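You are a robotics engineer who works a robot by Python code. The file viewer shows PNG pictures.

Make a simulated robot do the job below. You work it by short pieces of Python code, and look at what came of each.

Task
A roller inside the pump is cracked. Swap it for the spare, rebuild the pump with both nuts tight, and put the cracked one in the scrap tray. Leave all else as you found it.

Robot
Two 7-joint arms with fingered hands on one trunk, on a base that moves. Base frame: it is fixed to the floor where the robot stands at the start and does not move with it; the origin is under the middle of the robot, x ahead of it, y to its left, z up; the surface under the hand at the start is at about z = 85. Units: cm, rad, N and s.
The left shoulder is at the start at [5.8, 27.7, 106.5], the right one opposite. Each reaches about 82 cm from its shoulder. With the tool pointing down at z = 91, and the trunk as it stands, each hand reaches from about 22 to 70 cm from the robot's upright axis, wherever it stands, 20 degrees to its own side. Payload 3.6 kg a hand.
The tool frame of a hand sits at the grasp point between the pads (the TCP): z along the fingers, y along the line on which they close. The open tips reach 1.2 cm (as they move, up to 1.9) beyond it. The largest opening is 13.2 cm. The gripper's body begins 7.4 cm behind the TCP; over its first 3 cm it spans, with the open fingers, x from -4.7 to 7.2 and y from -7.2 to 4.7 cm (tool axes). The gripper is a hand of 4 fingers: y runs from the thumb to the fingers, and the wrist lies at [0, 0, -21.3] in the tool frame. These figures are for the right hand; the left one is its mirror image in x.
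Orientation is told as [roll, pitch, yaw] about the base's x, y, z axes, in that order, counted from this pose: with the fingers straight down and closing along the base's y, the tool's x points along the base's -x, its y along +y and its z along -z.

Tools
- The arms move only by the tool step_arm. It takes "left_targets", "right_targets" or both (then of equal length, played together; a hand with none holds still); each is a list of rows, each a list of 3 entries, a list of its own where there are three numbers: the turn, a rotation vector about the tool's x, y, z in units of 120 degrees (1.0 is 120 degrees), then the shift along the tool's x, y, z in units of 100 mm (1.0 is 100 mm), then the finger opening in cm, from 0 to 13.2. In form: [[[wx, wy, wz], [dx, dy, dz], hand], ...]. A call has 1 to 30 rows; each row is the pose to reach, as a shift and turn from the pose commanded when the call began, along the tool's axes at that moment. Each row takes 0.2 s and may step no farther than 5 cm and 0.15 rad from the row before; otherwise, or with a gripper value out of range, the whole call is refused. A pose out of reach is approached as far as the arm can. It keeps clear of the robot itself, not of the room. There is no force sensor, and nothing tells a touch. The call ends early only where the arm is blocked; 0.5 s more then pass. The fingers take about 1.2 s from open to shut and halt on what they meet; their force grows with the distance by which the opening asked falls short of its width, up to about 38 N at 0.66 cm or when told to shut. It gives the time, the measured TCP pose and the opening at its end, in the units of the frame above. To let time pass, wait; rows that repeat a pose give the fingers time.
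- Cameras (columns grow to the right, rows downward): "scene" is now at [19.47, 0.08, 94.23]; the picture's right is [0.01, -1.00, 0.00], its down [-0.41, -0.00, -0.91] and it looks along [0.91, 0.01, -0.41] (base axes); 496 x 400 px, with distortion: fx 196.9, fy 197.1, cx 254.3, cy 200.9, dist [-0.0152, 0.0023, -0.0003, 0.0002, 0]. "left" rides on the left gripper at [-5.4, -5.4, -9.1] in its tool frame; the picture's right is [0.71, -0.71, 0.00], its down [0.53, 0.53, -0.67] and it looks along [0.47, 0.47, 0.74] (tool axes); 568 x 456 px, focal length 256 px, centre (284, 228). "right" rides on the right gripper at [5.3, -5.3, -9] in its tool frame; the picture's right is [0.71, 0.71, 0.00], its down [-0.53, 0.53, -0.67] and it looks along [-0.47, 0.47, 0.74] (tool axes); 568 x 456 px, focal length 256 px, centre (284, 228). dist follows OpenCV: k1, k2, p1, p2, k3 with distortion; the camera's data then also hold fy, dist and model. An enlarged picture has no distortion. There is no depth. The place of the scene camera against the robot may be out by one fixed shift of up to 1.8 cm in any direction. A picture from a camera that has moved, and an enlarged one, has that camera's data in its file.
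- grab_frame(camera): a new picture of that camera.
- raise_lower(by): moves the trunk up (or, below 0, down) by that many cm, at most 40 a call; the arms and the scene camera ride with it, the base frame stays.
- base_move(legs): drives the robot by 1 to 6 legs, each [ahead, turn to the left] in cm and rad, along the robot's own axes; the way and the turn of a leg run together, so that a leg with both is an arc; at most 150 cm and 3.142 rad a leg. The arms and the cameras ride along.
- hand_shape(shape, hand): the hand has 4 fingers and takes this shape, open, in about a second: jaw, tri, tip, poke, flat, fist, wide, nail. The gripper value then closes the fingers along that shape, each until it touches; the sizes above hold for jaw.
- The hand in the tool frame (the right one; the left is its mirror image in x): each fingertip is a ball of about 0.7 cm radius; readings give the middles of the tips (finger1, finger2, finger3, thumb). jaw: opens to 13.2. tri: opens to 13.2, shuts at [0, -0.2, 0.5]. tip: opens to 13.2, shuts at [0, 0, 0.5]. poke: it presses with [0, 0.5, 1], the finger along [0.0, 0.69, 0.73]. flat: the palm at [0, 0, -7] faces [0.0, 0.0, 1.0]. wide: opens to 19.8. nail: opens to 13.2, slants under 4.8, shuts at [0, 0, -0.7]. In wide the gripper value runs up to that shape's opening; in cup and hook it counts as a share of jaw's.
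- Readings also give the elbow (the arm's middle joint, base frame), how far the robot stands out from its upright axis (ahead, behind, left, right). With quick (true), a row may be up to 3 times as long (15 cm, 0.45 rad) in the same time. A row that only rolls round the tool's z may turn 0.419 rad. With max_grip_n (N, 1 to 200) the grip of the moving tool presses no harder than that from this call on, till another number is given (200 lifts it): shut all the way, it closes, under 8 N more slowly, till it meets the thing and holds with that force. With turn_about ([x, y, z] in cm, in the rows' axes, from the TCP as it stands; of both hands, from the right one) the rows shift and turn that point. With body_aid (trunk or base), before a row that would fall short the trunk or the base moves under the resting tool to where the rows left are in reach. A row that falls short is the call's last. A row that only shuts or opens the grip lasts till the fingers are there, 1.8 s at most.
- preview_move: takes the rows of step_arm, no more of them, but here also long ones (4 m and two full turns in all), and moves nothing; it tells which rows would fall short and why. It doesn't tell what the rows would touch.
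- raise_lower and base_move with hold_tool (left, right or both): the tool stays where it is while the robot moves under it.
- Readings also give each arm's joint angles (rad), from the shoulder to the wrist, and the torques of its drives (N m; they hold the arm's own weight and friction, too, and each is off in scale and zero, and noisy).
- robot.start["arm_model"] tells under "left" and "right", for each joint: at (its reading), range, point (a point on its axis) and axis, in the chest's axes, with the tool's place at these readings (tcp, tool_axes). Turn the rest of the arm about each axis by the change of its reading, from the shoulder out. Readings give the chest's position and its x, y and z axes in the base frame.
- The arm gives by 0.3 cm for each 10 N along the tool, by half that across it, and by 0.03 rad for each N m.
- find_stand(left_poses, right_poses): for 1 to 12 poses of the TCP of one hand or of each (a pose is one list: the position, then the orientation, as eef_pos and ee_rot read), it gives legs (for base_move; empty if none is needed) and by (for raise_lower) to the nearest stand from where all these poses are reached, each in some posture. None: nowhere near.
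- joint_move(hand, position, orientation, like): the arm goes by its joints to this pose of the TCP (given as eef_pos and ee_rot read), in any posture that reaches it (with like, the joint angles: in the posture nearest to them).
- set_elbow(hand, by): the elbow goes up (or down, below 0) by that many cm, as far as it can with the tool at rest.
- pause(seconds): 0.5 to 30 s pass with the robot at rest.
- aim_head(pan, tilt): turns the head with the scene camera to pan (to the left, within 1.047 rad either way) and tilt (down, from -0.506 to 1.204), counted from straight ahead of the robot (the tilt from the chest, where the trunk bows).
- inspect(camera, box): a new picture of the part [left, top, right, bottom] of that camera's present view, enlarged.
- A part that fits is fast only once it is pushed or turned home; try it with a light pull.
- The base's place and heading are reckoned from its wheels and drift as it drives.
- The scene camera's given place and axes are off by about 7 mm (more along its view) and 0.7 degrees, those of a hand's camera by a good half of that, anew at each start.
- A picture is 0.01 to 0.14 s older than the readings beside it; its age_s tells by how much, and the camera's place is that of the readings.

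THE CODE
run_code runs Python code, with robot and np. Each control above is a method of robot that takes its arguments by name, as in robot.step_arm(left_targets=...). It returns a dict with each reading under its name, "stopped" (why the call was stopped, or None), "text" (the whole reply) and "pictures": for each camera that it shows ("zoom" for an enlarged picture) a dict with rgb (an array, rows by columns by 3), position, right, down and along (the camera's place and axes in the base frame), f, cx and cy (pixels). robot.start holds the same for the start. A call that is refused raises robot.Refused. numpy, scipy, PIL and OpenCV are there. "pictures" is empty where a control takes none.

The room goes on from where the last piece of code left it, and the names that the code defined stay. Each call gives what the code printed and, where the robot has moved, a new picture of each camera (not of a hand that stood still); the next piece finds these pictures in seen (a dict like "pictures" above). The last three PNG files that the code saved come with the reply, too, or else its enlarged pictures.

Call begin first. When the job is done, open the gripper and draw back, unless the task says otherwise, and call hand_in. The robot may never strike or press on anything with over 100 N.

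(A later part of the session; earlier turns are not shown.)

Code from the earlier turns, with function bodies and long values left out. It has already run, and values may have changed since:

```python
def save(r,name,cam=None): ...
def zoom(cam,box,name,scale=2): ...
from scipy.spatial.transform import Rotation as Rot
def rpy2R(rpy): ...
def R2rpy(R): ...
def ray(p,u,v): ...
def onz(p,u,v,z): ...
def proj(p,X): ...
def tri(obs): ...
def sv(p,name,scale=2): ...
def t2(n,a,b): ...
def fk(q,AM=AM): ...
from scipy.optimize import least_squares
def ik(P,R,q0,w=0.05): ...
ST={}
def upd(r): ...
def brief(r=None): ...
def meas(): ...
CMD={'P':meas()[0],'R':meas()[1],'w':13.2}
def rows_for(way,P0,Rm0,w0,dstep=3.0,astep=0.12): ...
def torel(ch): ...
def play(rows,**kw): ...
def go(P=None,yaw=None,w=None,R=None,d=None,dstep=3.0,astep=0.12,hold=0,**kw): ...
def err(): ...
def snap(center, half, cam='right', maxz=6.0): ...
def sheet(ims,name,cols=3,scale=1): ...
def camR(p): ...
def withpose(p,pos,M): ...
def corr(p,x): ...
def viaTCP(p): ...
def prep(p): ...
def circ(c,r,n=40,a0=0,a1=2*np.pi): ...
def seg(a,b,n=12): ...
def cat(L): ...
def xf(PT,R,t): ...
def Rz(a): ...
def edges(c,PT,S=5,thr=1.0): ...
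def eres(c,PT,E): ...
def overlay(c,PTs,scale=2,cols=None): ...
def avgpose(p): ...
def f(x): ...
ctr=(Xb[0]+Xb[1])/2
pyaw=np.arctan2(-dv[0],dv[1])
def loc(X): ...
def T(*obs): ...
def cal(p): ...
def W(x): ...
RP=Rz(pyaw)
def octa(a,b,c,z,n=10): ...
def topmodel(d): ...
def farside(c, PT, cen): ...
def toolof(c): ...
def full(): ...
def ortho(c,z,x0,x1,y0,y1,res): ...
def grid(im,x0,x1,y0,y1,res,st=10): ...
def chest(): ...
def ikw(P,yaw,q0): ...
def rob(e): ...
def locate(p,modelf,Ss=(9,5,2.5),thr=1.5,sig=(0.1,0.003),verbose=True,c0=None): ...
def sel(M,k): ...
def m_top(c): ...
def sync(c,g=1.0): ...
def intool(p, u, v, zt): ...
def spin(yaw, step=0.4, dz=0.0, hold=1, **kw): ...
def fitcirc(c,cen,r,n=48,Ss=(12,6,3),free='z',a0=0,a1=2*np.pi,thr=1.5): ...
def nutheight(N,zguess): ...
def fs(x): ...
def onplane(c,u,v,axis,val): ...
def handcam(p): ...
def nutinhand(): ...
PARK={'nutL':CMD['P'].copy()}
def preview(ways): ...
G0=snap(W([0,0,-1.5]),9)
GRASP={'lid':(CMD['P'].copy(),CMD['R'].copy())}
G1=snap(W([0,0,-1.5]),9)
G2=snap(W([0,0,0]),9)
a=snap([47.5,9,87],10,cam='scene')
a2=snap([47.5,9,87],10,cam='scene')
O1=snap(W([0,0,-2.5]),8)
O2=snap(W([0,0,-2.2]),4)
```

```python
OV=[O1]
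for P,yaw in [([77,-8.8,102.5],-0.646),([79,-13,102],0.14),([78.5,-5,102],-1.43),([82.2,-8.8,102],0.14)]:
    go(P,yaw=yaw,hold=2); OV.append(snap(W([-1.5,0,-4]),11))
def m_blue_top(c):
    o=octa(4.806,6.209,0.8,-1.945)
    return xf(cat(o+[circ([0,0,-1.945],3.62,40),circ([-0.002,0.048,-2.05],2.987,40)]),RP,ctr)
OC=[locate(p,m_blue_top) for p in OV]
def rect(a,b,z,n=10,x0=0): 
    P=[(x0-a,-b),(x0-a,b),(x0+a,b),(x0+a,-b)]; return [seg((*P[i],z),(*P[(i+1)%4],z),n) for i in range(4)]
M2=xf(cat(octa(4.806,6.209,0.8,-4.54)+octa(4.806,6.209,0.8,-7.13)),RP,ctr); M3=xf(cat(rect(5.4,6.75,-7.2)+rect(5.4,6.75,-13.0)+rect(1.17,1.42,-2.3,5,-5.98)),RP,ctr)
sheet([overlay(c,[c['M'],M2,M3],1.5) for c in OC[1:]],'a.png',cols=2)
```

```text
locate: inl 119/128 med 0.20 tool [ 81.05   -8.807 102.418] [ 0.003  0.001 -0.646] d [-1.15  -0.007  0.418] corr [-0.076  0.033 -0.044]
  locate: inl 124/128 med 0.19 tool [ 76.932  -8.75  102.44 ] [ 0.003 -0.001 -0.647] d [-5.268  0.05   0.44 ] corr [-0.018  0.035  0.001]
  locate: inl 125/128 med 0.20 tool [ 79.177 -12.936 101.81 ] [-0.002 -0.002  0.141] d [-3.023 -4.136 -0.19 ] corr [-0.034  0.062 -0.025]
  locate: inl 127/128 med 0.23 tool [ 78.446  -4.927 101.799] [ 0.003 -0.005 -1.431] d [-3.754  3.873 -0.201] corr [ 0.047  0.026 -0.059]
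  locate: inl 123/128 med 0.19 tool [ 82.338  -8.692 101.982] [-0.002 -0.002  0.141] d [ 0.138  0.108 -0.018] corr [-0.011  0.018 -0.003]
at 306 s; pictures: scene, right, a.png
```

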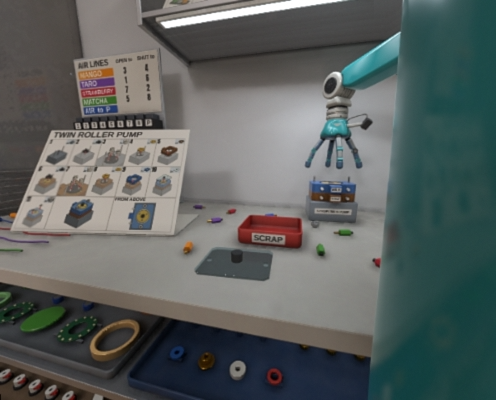

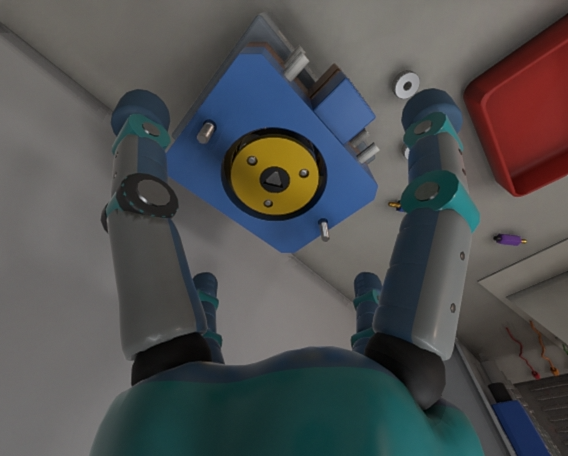

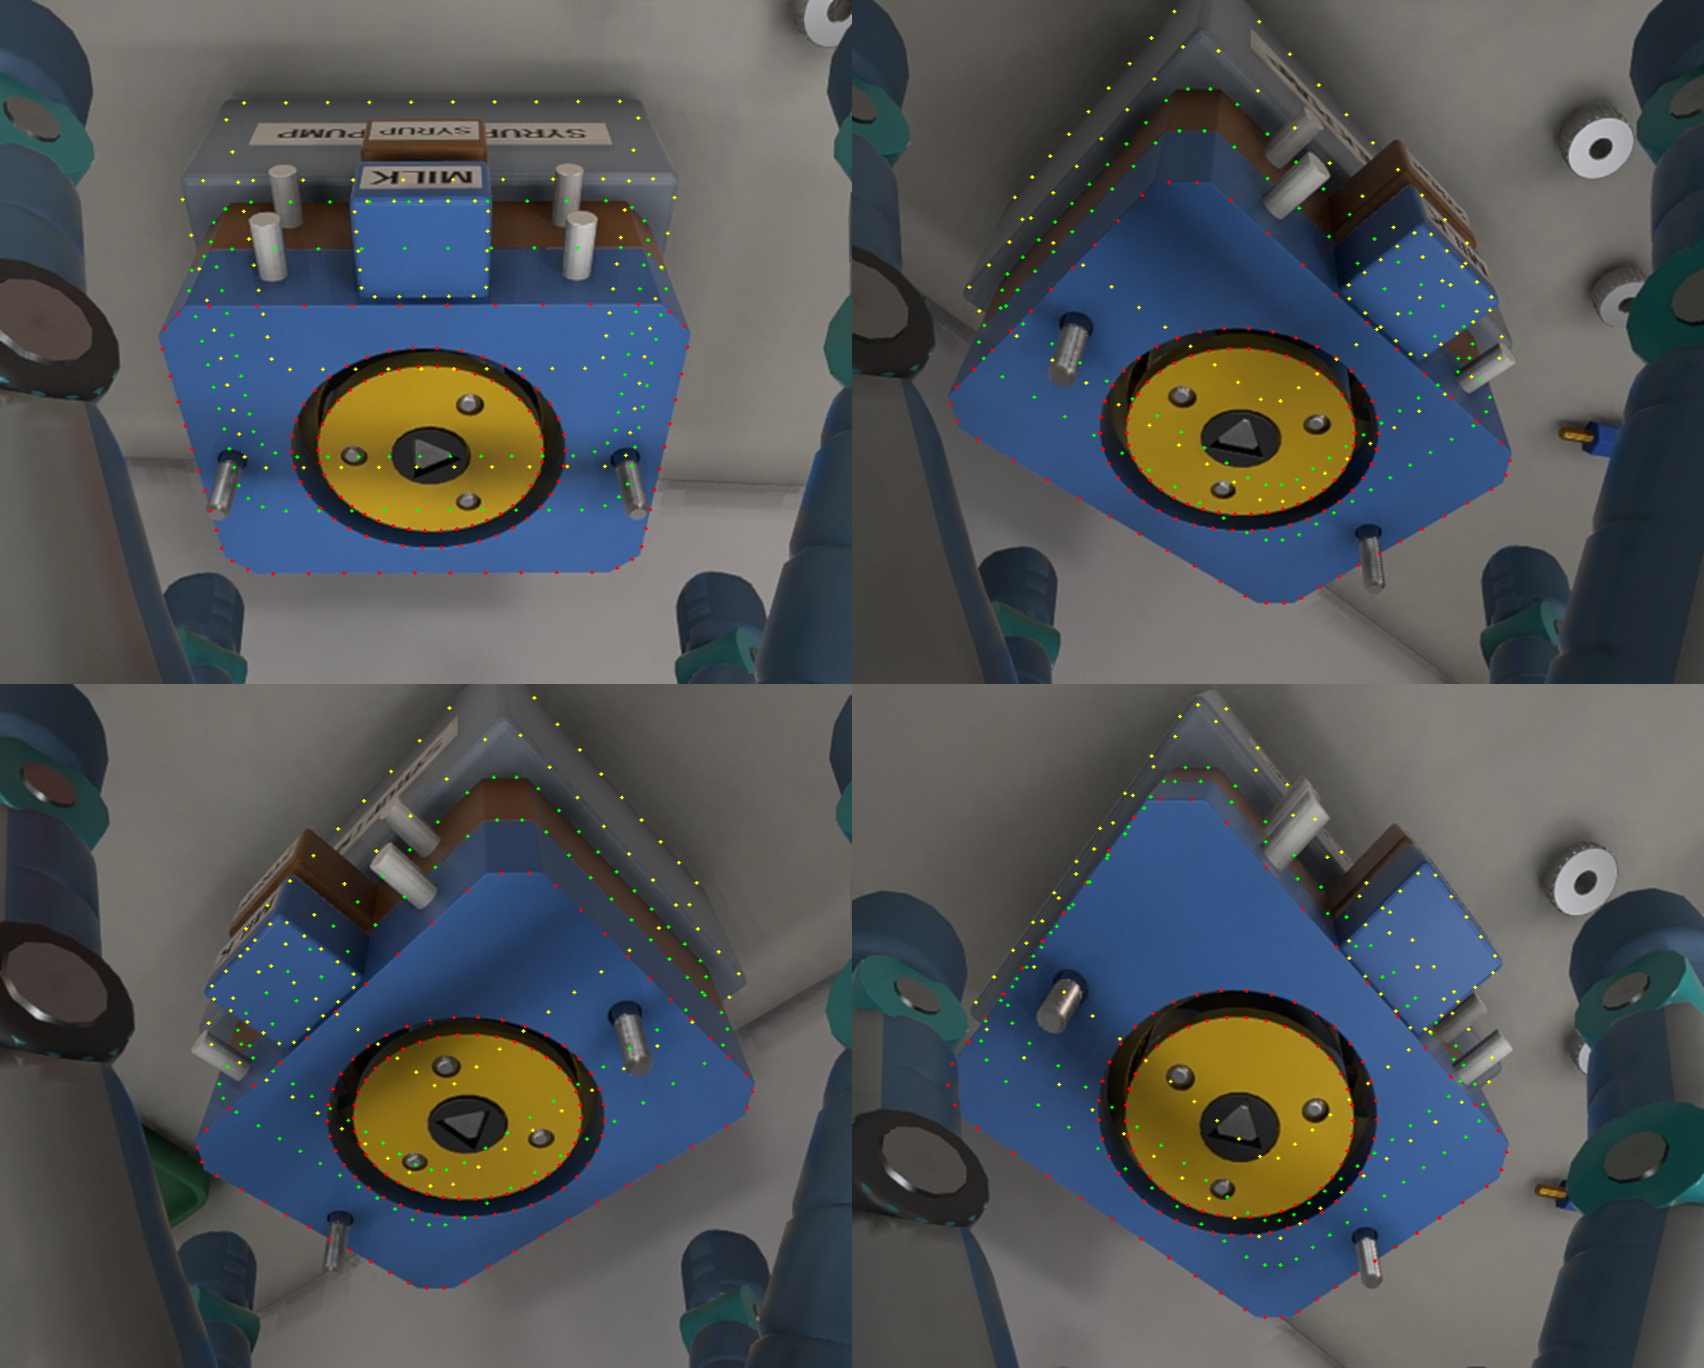

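```python
sync(OC[-1],0.7)
GB=W([-1.18,0,0])
go([*GB[:2],99.5],yaw=pyaw,w=13.2,hold=2)
c=locate(snap(W([-1,0,-2]),10),m_blue_top); sync(c,0.7)
go([*GB[:2],97.3],yaw=pyaw,dstep=0.8,hold=2)
c=locate(snap(W([-1,0,-2]),10),m_blue_top); sync(c,0.7)
print([loc(c['TP']+c['TR']@t) for t in np.array(ST['right_fingertips'])])
go([*GB[:2],95.8],yaw=pyaw,dstep=0.5,hold=2)
c=locate(snap(W([-1,0,-2]),12),m_blue_top)
print([loc(c['TP']+c['TR']@t) for t in np.array(ST['right_fingertips'])])
a=snap(W([0,0,-1]),9,cam='scene')
sheet([overlay(c,c['M'],1),a],'a.png',cols=2,scale=1.5)
```

```text
locate: inl 120/128 med 0.21 tool [82.141 -8.81  99.442] [-0.001 -0.002  0.138] d [-0.015 -0.038 -0.058] corr [ 0.054 -0.023 -0.034]
  locate: inl 118/128 med 0.23 tool [82.178 -8.742 97.266] [-0.002 -0.002  0.138] d [ 0.022  0.031 -0.034] corr [ 0.022  0.011 -0.014]
[array([-8.463,  0.037, -1.485]), array([-1.143,  7.287, -1.493]), array([ 6.187, -0.014, -1.471]), array([-1.194, -7.253, -1.534])]
  locate: inl 113/128 med 0.29 tool [82.181 -8.759 95.761] [-0.002 -0.003  0.14 ] d [ 0.025  0.014 -0.039] corr [ 0.012  0.032 -0.034]
[array([-8.462,  0.009, -2.995]), array([-1.152,  7.27 , -2.995]), array([ 6.188, -0.02 , -2.971]), array([-1.181, -7.27 , -3.041])]
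at 309 s; pictures: scene, right, a.png
```

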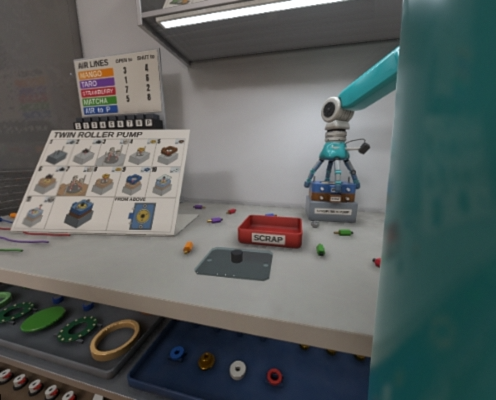

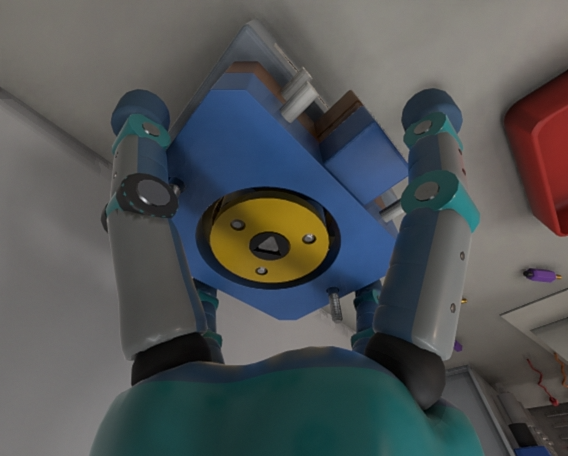

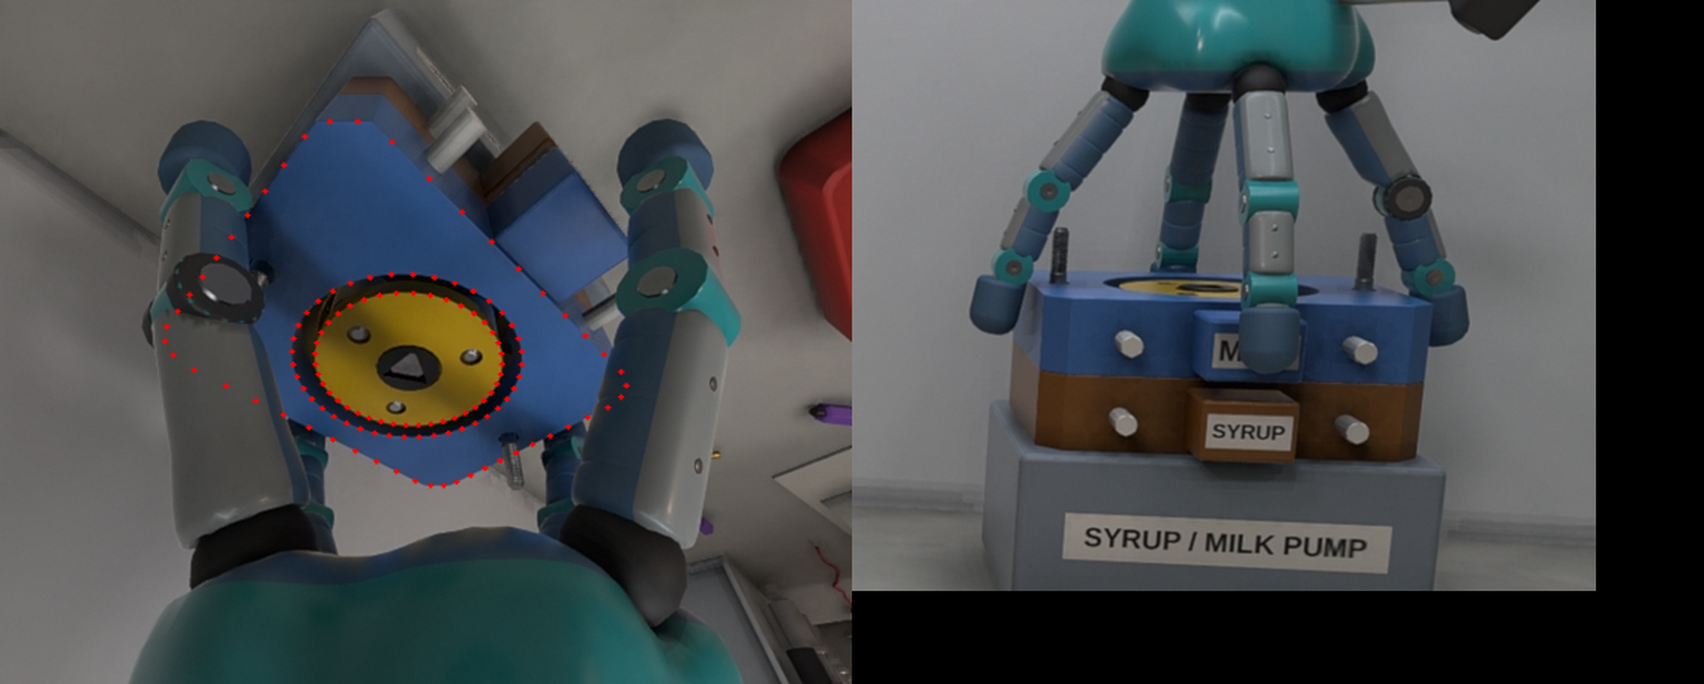

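```python
go(w=0.0,max_grip_n=10,hold=1); print(ST['right_width'],ST['right_fingertips'],err())
def housing(near_only=False):
    return cat(octa(4.806,6.209,0.8,0)+[circ([0,0,0],3.62,40)])
def fitobj(c,PT,R,t,Ss=(9,5,2.5),thr=1.5,sig=(0.5,0.1),vis=None):
    # 6-dof fit of a rigid edge model, camera fixed
    prep(c); x=np.zeros(6)
    def pose(x): return Rot.from_rotvec(x[3:]).as_matrix()@R,t+x[:3]
    for S_ in Ss:
        M=xf(PT,*pose(x)); m_,n_,ok=edges(c,M,S=S_,thr=thr)
        if vis is not None: ok&=vis(c,M)
        E=(m_,n_,ok); sg=max(.35,S_/5)
        x=least_squares(lambda x:np.r_[rob(eres(c,xf(PT,*pose(x)),E)/sg),x[:3]/sig[0],x[3:]/np.array(sig[1])],x,x_scale=[.1]*3+[.02]*3).x
    Rr,tt=pose(x); M=xf(PT,Rr,tt); e=eres(c,M,E)
    return Rr,tt,int((np.abs(e)<0.6).sum()),M
def eul(R): return Rot.from_matrix(RP.T@R).as_euler('xyz')
def inhand(PT,R,t,center,half,**kw):
    p=snap(center,half); prep(p); c=handcam(p)
    Rr,tt,n,M=fitobj(c,PT,R,t,**kw); return Rr,tt,n,overlay(c,M,1)
Rr,tt,n,im0=inhand(housing(),RP,W([0,0,-1.945]),W([0,0,-2]),11); print(loc(tt),eul(Rr),n)
go(d=[0,0,0.5],dstep=0.15,hold=2); print(ST['right_width'],err())
Rr,tt,n,im1=inhand(housing(),Rr,tt+[0,0,0.5],W([0,0,-2]),11); print(loc(tt),eul(Rr),n)
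a=snap(W([0,0,-1]),9,cam='scene')
sheet([im0,im1,a],'a.png',cols=3)
```

```text
12.09 [[6.53, 0.0, 0.56], [-0.02, 6.57, 0.63], [-6.33, 0.02, 0.63], [0.02, -6.68, 0.63]] (array([-0.036, -0.017, -0.11 ]), array([-0.003, -0.002,  0.003]))
[-0.019  0.004 -1.946] [0.003 0.002 0.002] 72
11.83 (array([-0.016,  0.053, -0.15 ]), array([-0.003, -0.002,  0.003]))
[-0.022 -0.002 -1.421] [0.002 0.004 0.001] 74
at 311 s; pictures: scene, right, a.png
```

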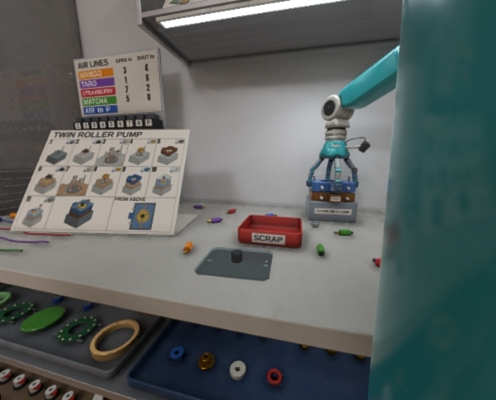

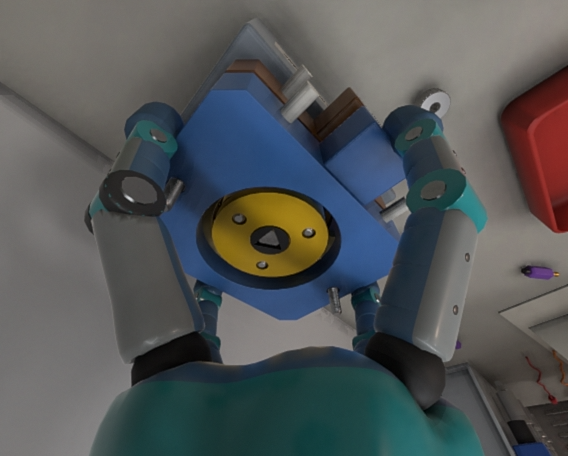

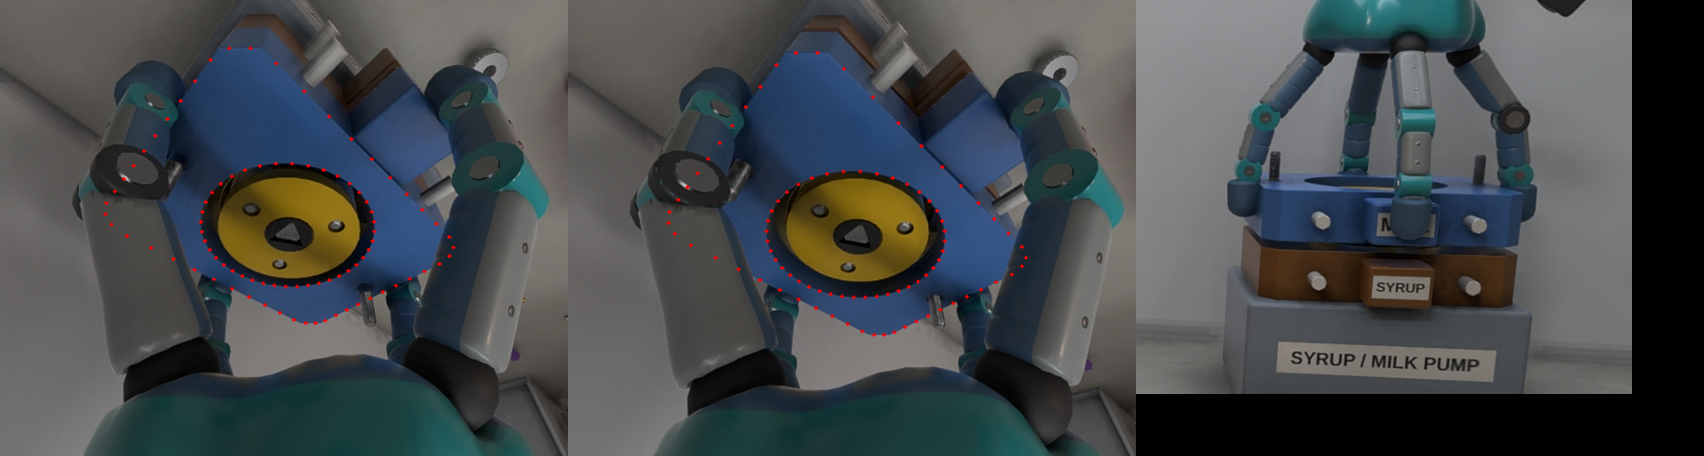

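```python
ims=[]
for dz in [1.0,1.5,1.5,1.6]:
    go(d=[0,0,dz],dstep=0.25,hold=1); 
    Rr,tt,n,im1=inhand(housing(),Rr,tt+[0,0,dz],CMD['P'],11); print(loc(tt),eul(Rr),n,ST['right_width'],err())
    ims.append(snap(W([0,0,-1]),9,cam='scene'))
    if abs(tt[2]-CMD['P'][2]-0.53)>0.25: print('slip');break
sheet(ims+[im1],'a.png',cols=3)
```

```text
[-0.018  0.013 -0.434] [0.003 0.002 0.003] 71 11.83 (array([ 0.014, -0.057, -0.17 ]), array([-0.003, -0.002,  0.003]))
[-0.019  0.003  1.071] [0.003 0.004 0.001] 72 11.83 (array([ 0.084, -0.027, -0.04 ]), array([-0.003, -0.002,  0.003]))
[-0.015  0.006  2.561] [0.005 0.003 0.001] 71 11.84 (array([-0.076,  0.023, -0.01 ]), array([-0.003, -0.002,  0.003]))
[-0.019  0.001  4.165] [0.005 0.004 0.001] 73 11.84 (array([-0.036,  0.023,  0.04 ]), array([-0.003, -0.002,  0.003]))
at 317 s; pictures: scene, right, a.png
```

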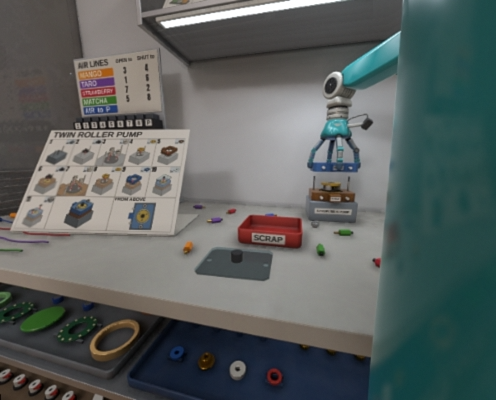

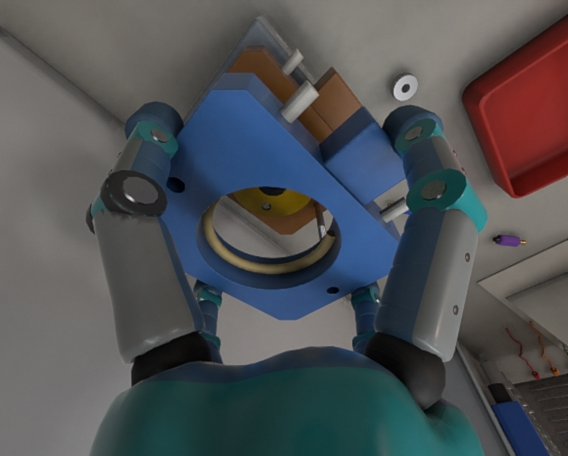

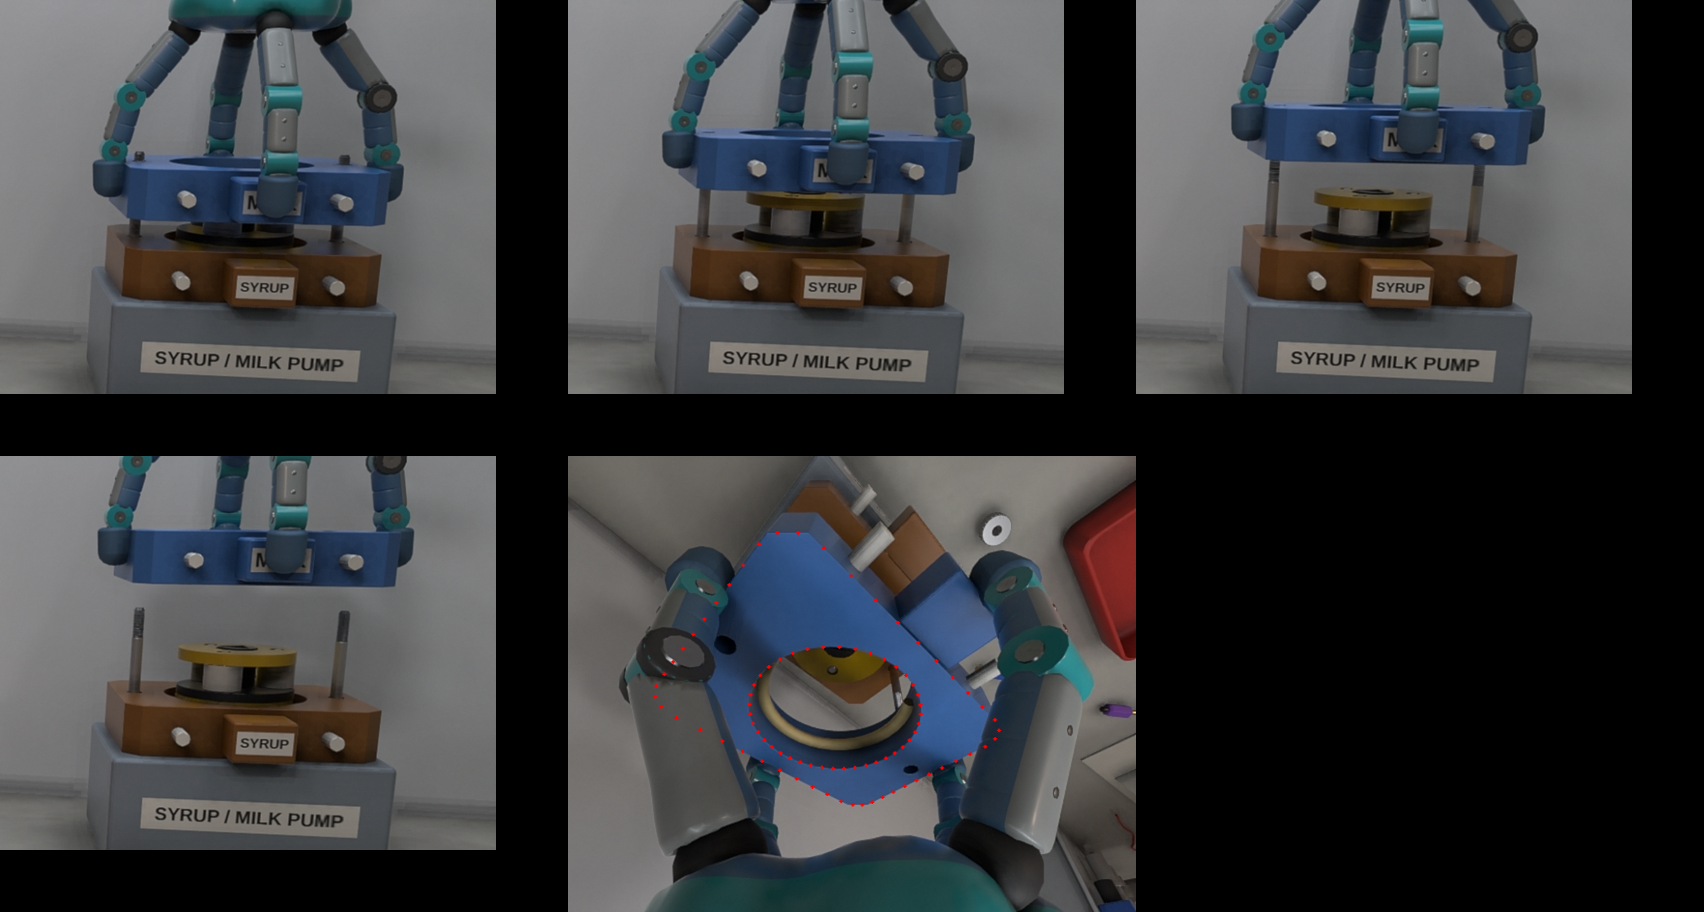

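```python
GRASP['blue']=(tt-CMD['P']).copy(); print(GRASP['blue'])
preview([([70,3,102],pyaw),([45.4,8.6,98],pyaw),([45.4,8.6,87.6],pyaw)])
go(d=[0,0,1]); go([70,3,102.5],dstep=2.0); go([45.4,8.6,98],dstep=2.0); go([45.4,8.6,90.5],dstep=1.5,hold=2); print(err(),ST['right_joint angles'],ST['right_elbow'])
Rr,tt,n,im1=inhand(housing(),RP,CMD['P']+GRASP['blue'],CMD['P'],12); print(tt-CMD['P'],eul(Rr),n)
a=snap([46.5,9,88],10,cam='scene'); b=snap(W([0,0,-3.5]),4,cam='scene')
sheet([im1,a],'a.png',cols=2,scale=1.5); sv(b,'b.png',2)
```

```text
[1.149 0.162 0.519]
every row is in reach
right fingertips at the last pose, as now bent (base frame): [[38.9, 7.4, 87.1], [44.2, 14.9, 87.1], [51.5, 9.3, 87.1], [46.2, 1.7, 87.1]]
(array([-0.17, -0.18,  0.03]), array([0.004, 0.002, 0.011])) [0.955, 1.571, -0.942, 2.4, 1.585, -1.433, 0.703] [64.92, -12.52, 115.77]
[1.16  0.145 0.504] [0.005 0.005 0.001] 71
at 325 s; pictures: scene, right, a.png, b.png
```

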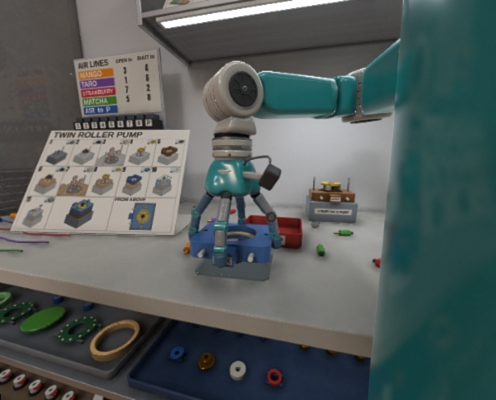

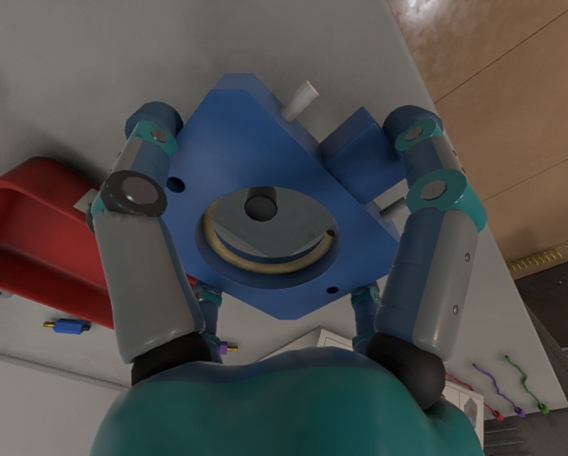

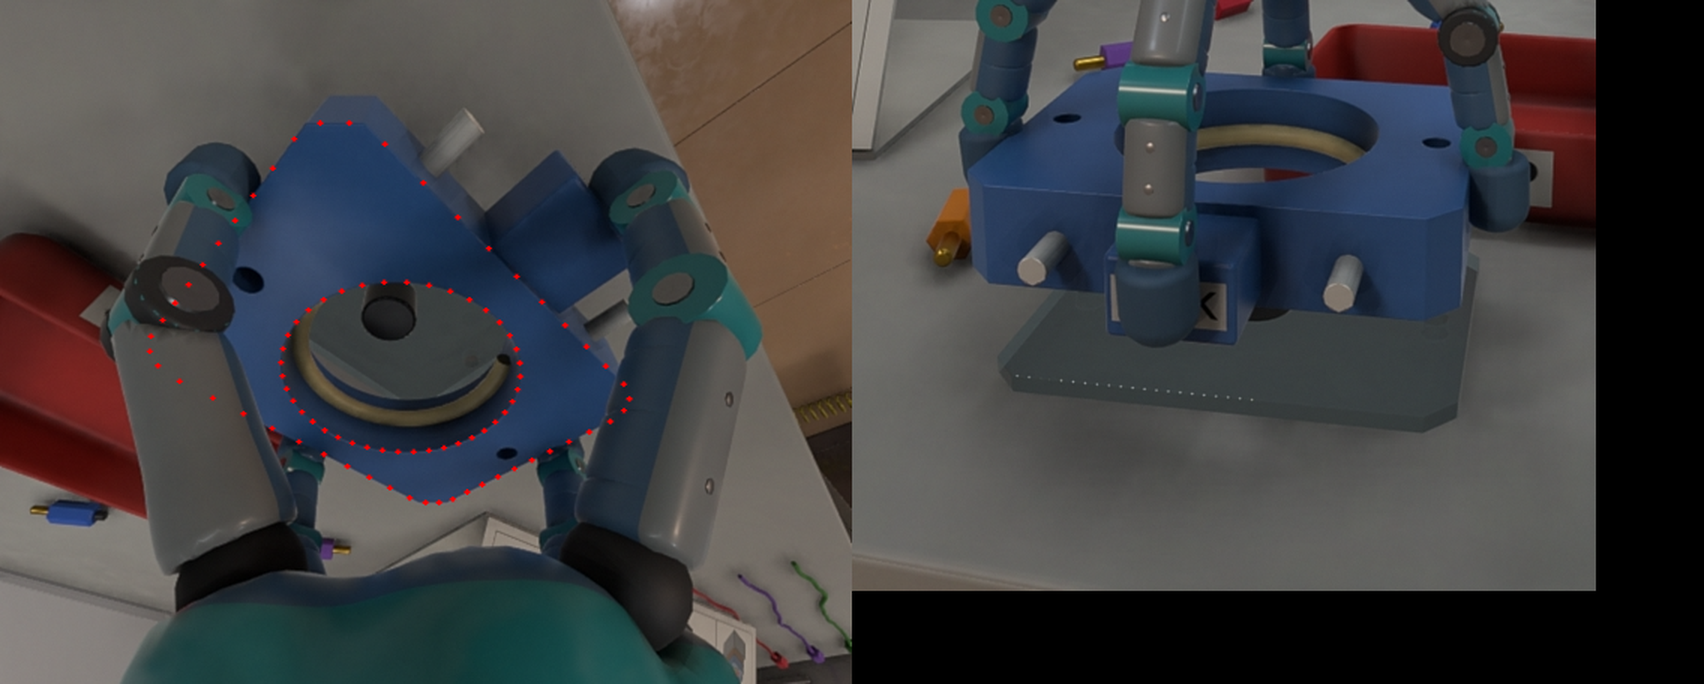

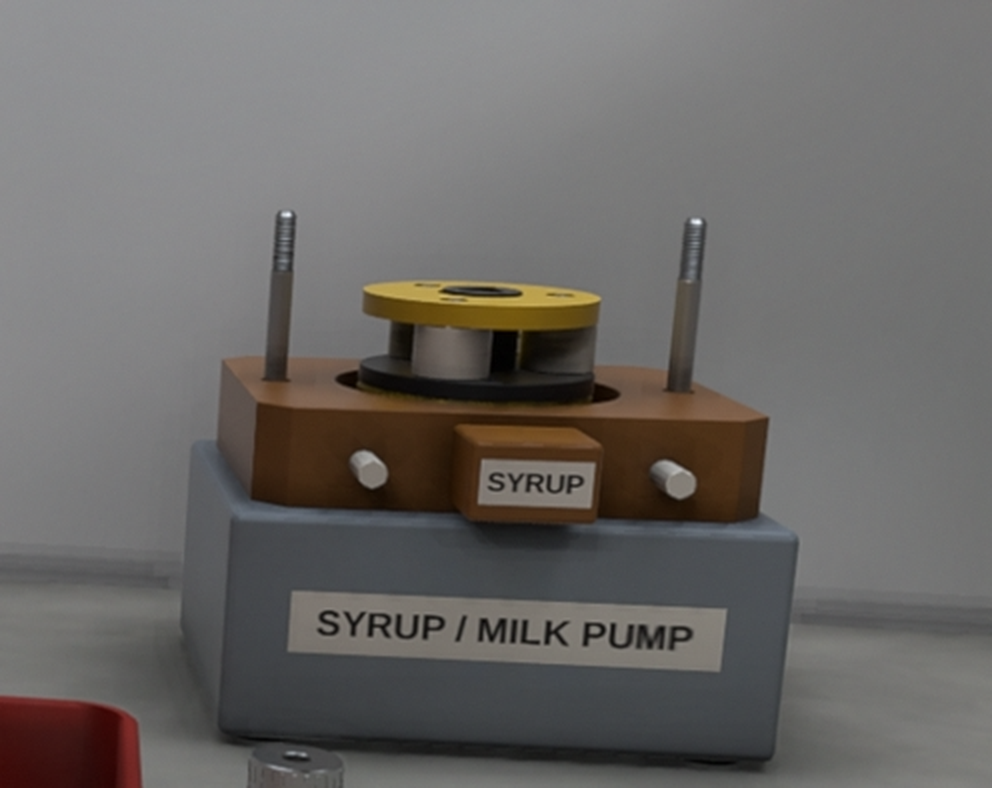

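```python
p=snap(CMD['P'],12); c=cal(p); print('knob',onz(c,388/1.5,318/1.5,86.9),'housing',tt,'tray rim',onz(c,30/1.5,235/1.5,88.5),onz(c,283/1.5,447/1.5,88.5))
go([45.5,8.7,88.2],dstep=0.6,hold=1); print(err())
go([45.5,8.7,87.58],dstep=0.2,hold=2); print(err())
Rr,tt,n,im1=inhand(housing(),RP,CMD['P']+GRASP['blue'],CMD['P'],12); print(tt-CMD['P'],eul(Rr),n)
go(w=13.2,hold=2)
Rr,tt,n,im2=inhand(housing(),RP,CMD['P']+GRASP['blue'],CMD['P'],12); print(tt-CMD['P'],eul(Rr),n)
PARK['blue']=(Rr.copy(),tt.copy())
a=snap([46.5,9,88],10,cam='scene')
go(d=[0,0,3],dstep=0.6); go(d=[0,0,8],dstep=2.5)
sheet([im1,im2,a],'a.png',cols=3)
```

```text
knob [47.401  8.735 86.9  ] housing [46.56   8.745 91.004] tray rim [53.003 -0.776 88.5  ] [55.204 10.679 88.5  ]
(array([-0.19, -0.17,  0.16]), array([0.004, 0.002, 0.011]))
(array([-0.06, -0.22,  0.08]), array([0.002, 0.001, 0.011]))
[1.154 0.14  0.509] [0.006 0.006 0.002] 67
[1.13  0.11  0.347] [-0.003  0.     0.002] 68
at 332 s; pictures: scene, right, a.png
```

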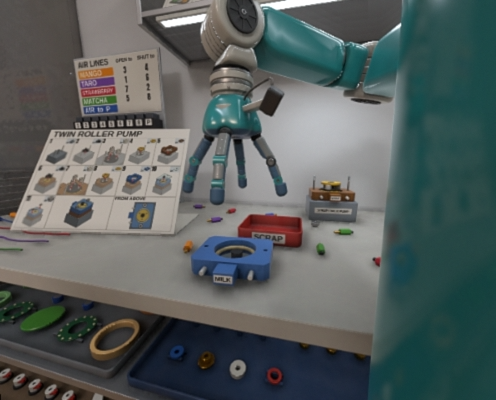

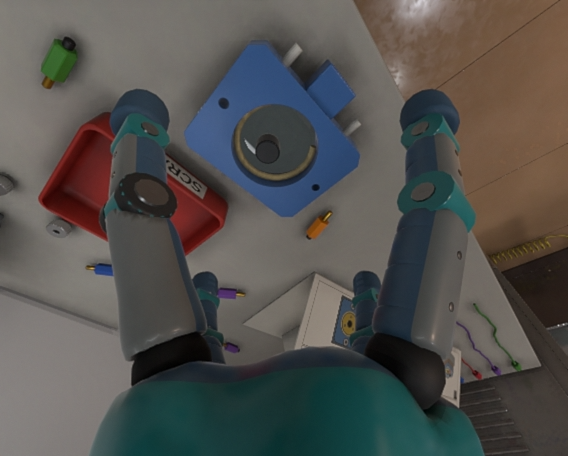

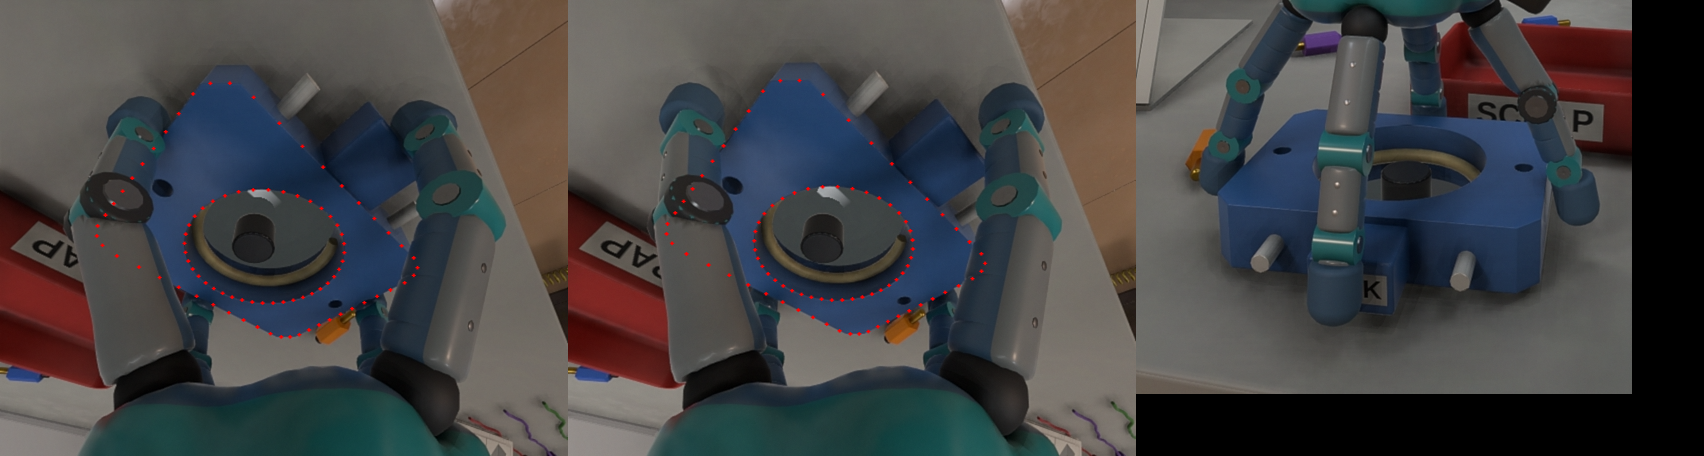

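```python
go([70,3,102.5],yaw=-0.3); 
def m_brown(c):
    o=octa(4.806,6.209,0.8,-4.54)
    return xf(cat(o+[circ([0,0,-4.54],3.62,40)]),RP,ctr)
UV=[];ims=[]
for P,yaw in [([78.5,-9.2,101],-0.646),([82,-13,101.5],0.7),([81,-4,101.5],-2.0)]:
    go(P,yaw=yaw,hold=2); print(err(),ST['right_elbow'])
    c=locate(snap(W([0,0,-4]),9),m_brown); UV.append(c)
    z=snap(W([0,0,-3.2]),3.8); ims.append(z)
sheet(ims+[overlay(c,c['M'],1) for c in UV],'a.png',cols=3)
```

```text
(array([-0.09,  0.11, -0.2 ]), array([0.006, 0.006, 0.013])) [58.23, -28.83, 128.07]
  locate: inl 62/88 med 0.30 tool [ 78.548  -9.068 100.861] [ 0.001  0.008 -0.636] d [ 0.048  0.132 -0.139] corr [ 0.057  0.092 -0.001]
(array([ 0.07, -0.13, -0.13]), array([0.   , 0.003, 0.005])) [58.65, -29.81, 126.47]
  locate: inl 65/88 med 0.12 tool [ 82.053 -13.027 101.408] [0.003 0.001 0.701] d [ 0.053 -0.027 -0.092] corr [ 0.087  0.054 -0.047]
(array([-0.14, -0.08, -0.01]), array([-0.001,  0.004,  0.009])) [61.15, -24.78, 125.93]
  locate: inl 65/88 med 0.14 tool [ 80.868  -3.995 101.576] [-0.002 -0.003 -1.995] d [-0.132  0.005  0.076] corr [ 0.013  0.023 -0.077]
at 344 s; pictures: scene, right, a.png
```

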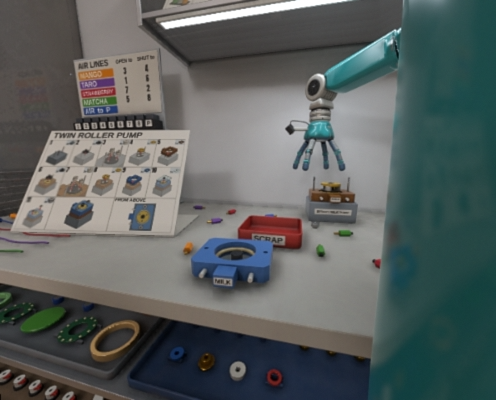

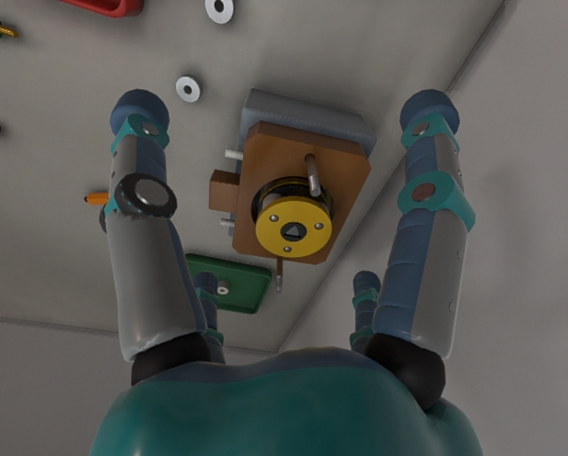

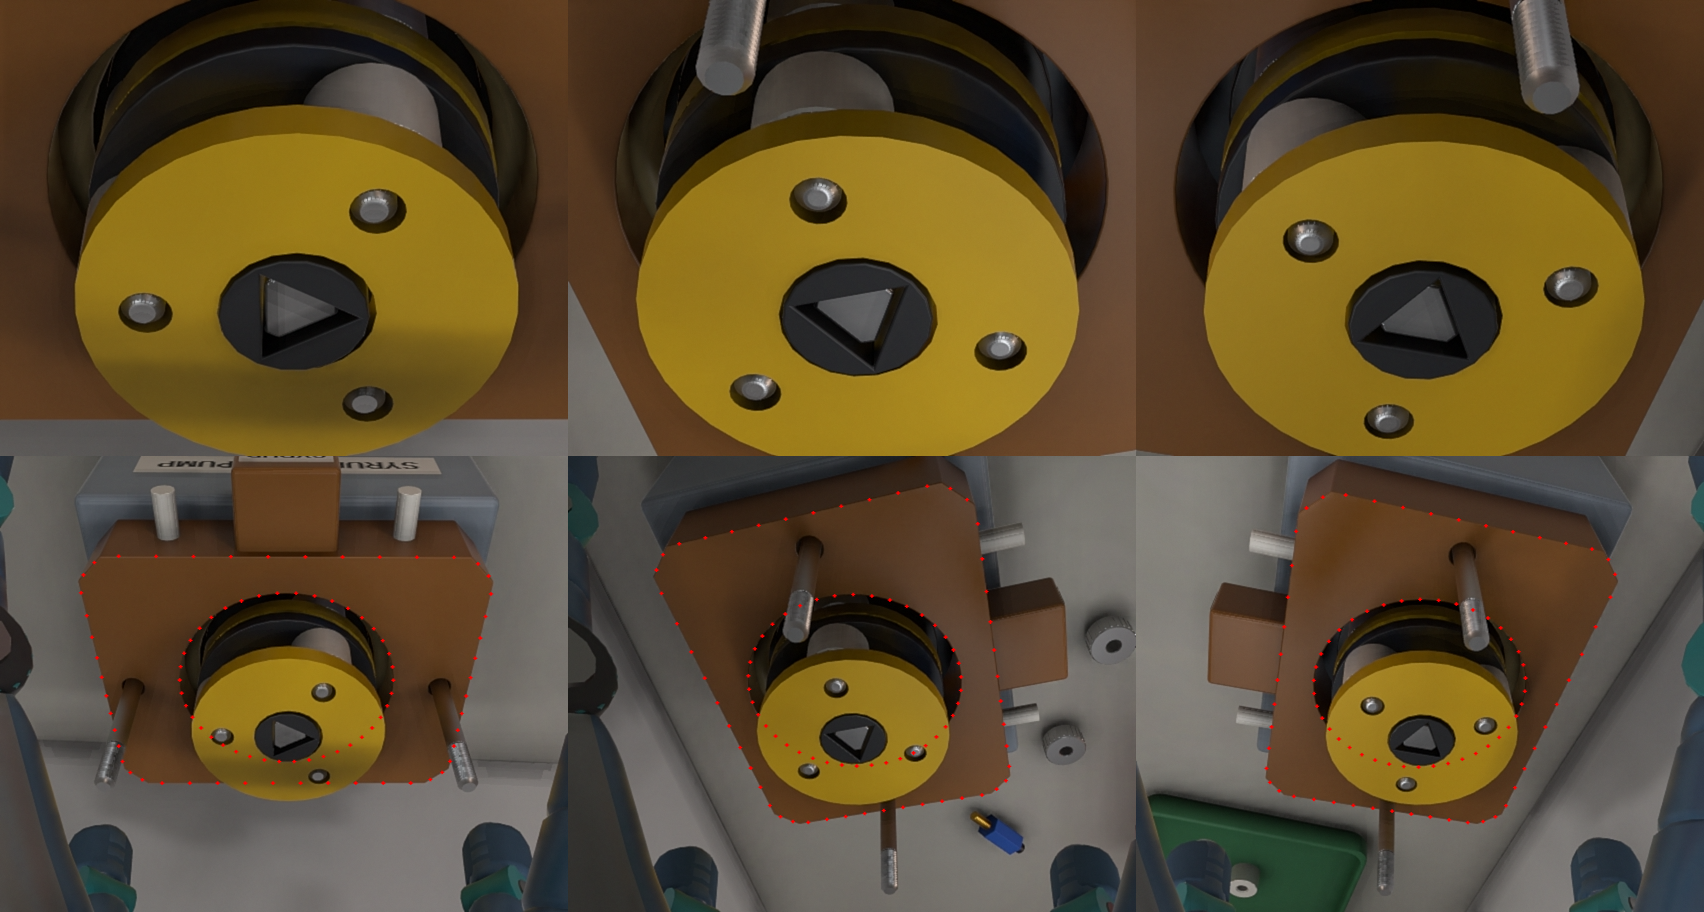

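```python
def samepose(p,c):
    prep(p); return withpose(p,c['position'],camR(c))
UZ=[samepose(z,c) for z,c in zip(ims,UV)]
def multifit(cams,modelf,x0,Ss=(6,3,2),thr=1.5,vis=None):
    x=np.array(x0,float)
    for S_ in Ss:
        M=modelf(x);Es=[]
        for c in cams:
            m_,n_,ok=edges(c,M,S=S_,thr=thr)
            if vis is not None: ok&=vis(c,M)
            Es.append((m_,n_,ok))
        sg=max(.4,S_/5)
        x=least_squares(lambda y:np.concatenate([rob(eres(c,modelf(y),E)/sg) for c,E in zip(cams,Es)]+[(y-np.array(x0))*0.5]),x,x_scale=0.1).x
    e=np.concatenate([eres(c,modelf(x),E) for c,E in zip(cams,Es)])
    return x,int((np.abs(e)<0.7).sum()),len(e)
def ringm(R_=2.987,rc=1.03,rh=0.33,rp=2.04,z=0):
    return cat([circ([0,0,z],R_,48),circ([0,0,z],rc,20)]+[circ([rp*np.cos(a),rp*np.sin(a),z],rh,12) for a in np.radians([30,150,270])])
def mf(x): return xf(xf(ringm(*x[4:8]),Rz(x[3]),x[:3]),RP,ctr)
x,n,N_=multifit(UZ,mf,[0,0.048,-2.05,0,2.987,1.03,0.33,2.04]); print(x,n,N_); RING=ringm(*x[4:8]); RINGP=x.copy()
ov=[overlay(c,mf(x),1) for c in UZ]
GR=W([x[0],x[1],0])
go([*GR[:2],101],yaw=-0.646,w=7.2,hold=2)
c=locate(snap(W([0,0,-4]),9),m_brown); sync(c,0.8)
go([*GR[:2],97.8],yaw=-0.646,dstep=1,hold=2)
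c=locate(snap(W([0,0,-4]),10),m_brown); sync(c,0.7)
go([*GR[:2],ctr[2]-2.3+0.5],yaw=-0.646,dstep=0.5,hold=2)
c=locate(snap(W([0,0,-4]),10),m_brown); print(loc(c['TP']))
a=snap(W([0,0,-2]),5,cam='scene')
sheet(ov+[overlay(c,c['M'],1),a],'a.png',cols=3)
```

```text
[ 0.002  0.052 -2.03  -0.003  2.987  1.065  0.363  2.048] 280 293
  locate: inl 54/88 med 0.13 tool [ 83.258  -8.549 101.098] [ 0.001  0.004 -0.638] d [-0.062  0.008  0.098] corr [ 0.005 -0.021 -0.017]
  locate: inl 52/88 med 0.15 tool [83.411 -8.602 97.79 ] [-0.002  0.003 -0.648] d [ 0.091 -0.045 -0.01 ] corr [ 0.008  0.035 -0.091]
  locate: inl 45/88 med 0.28 tool [83.362 -8.528 96.42 ] [ 0.004 -0.003 -0.648] d [ 0.042  0.028 -0.034] corr [ 0.013 -0.07   0.027]
[ 0.048  0.074 -1.834]
at 350 s; pictures: scene, right, a.png
```

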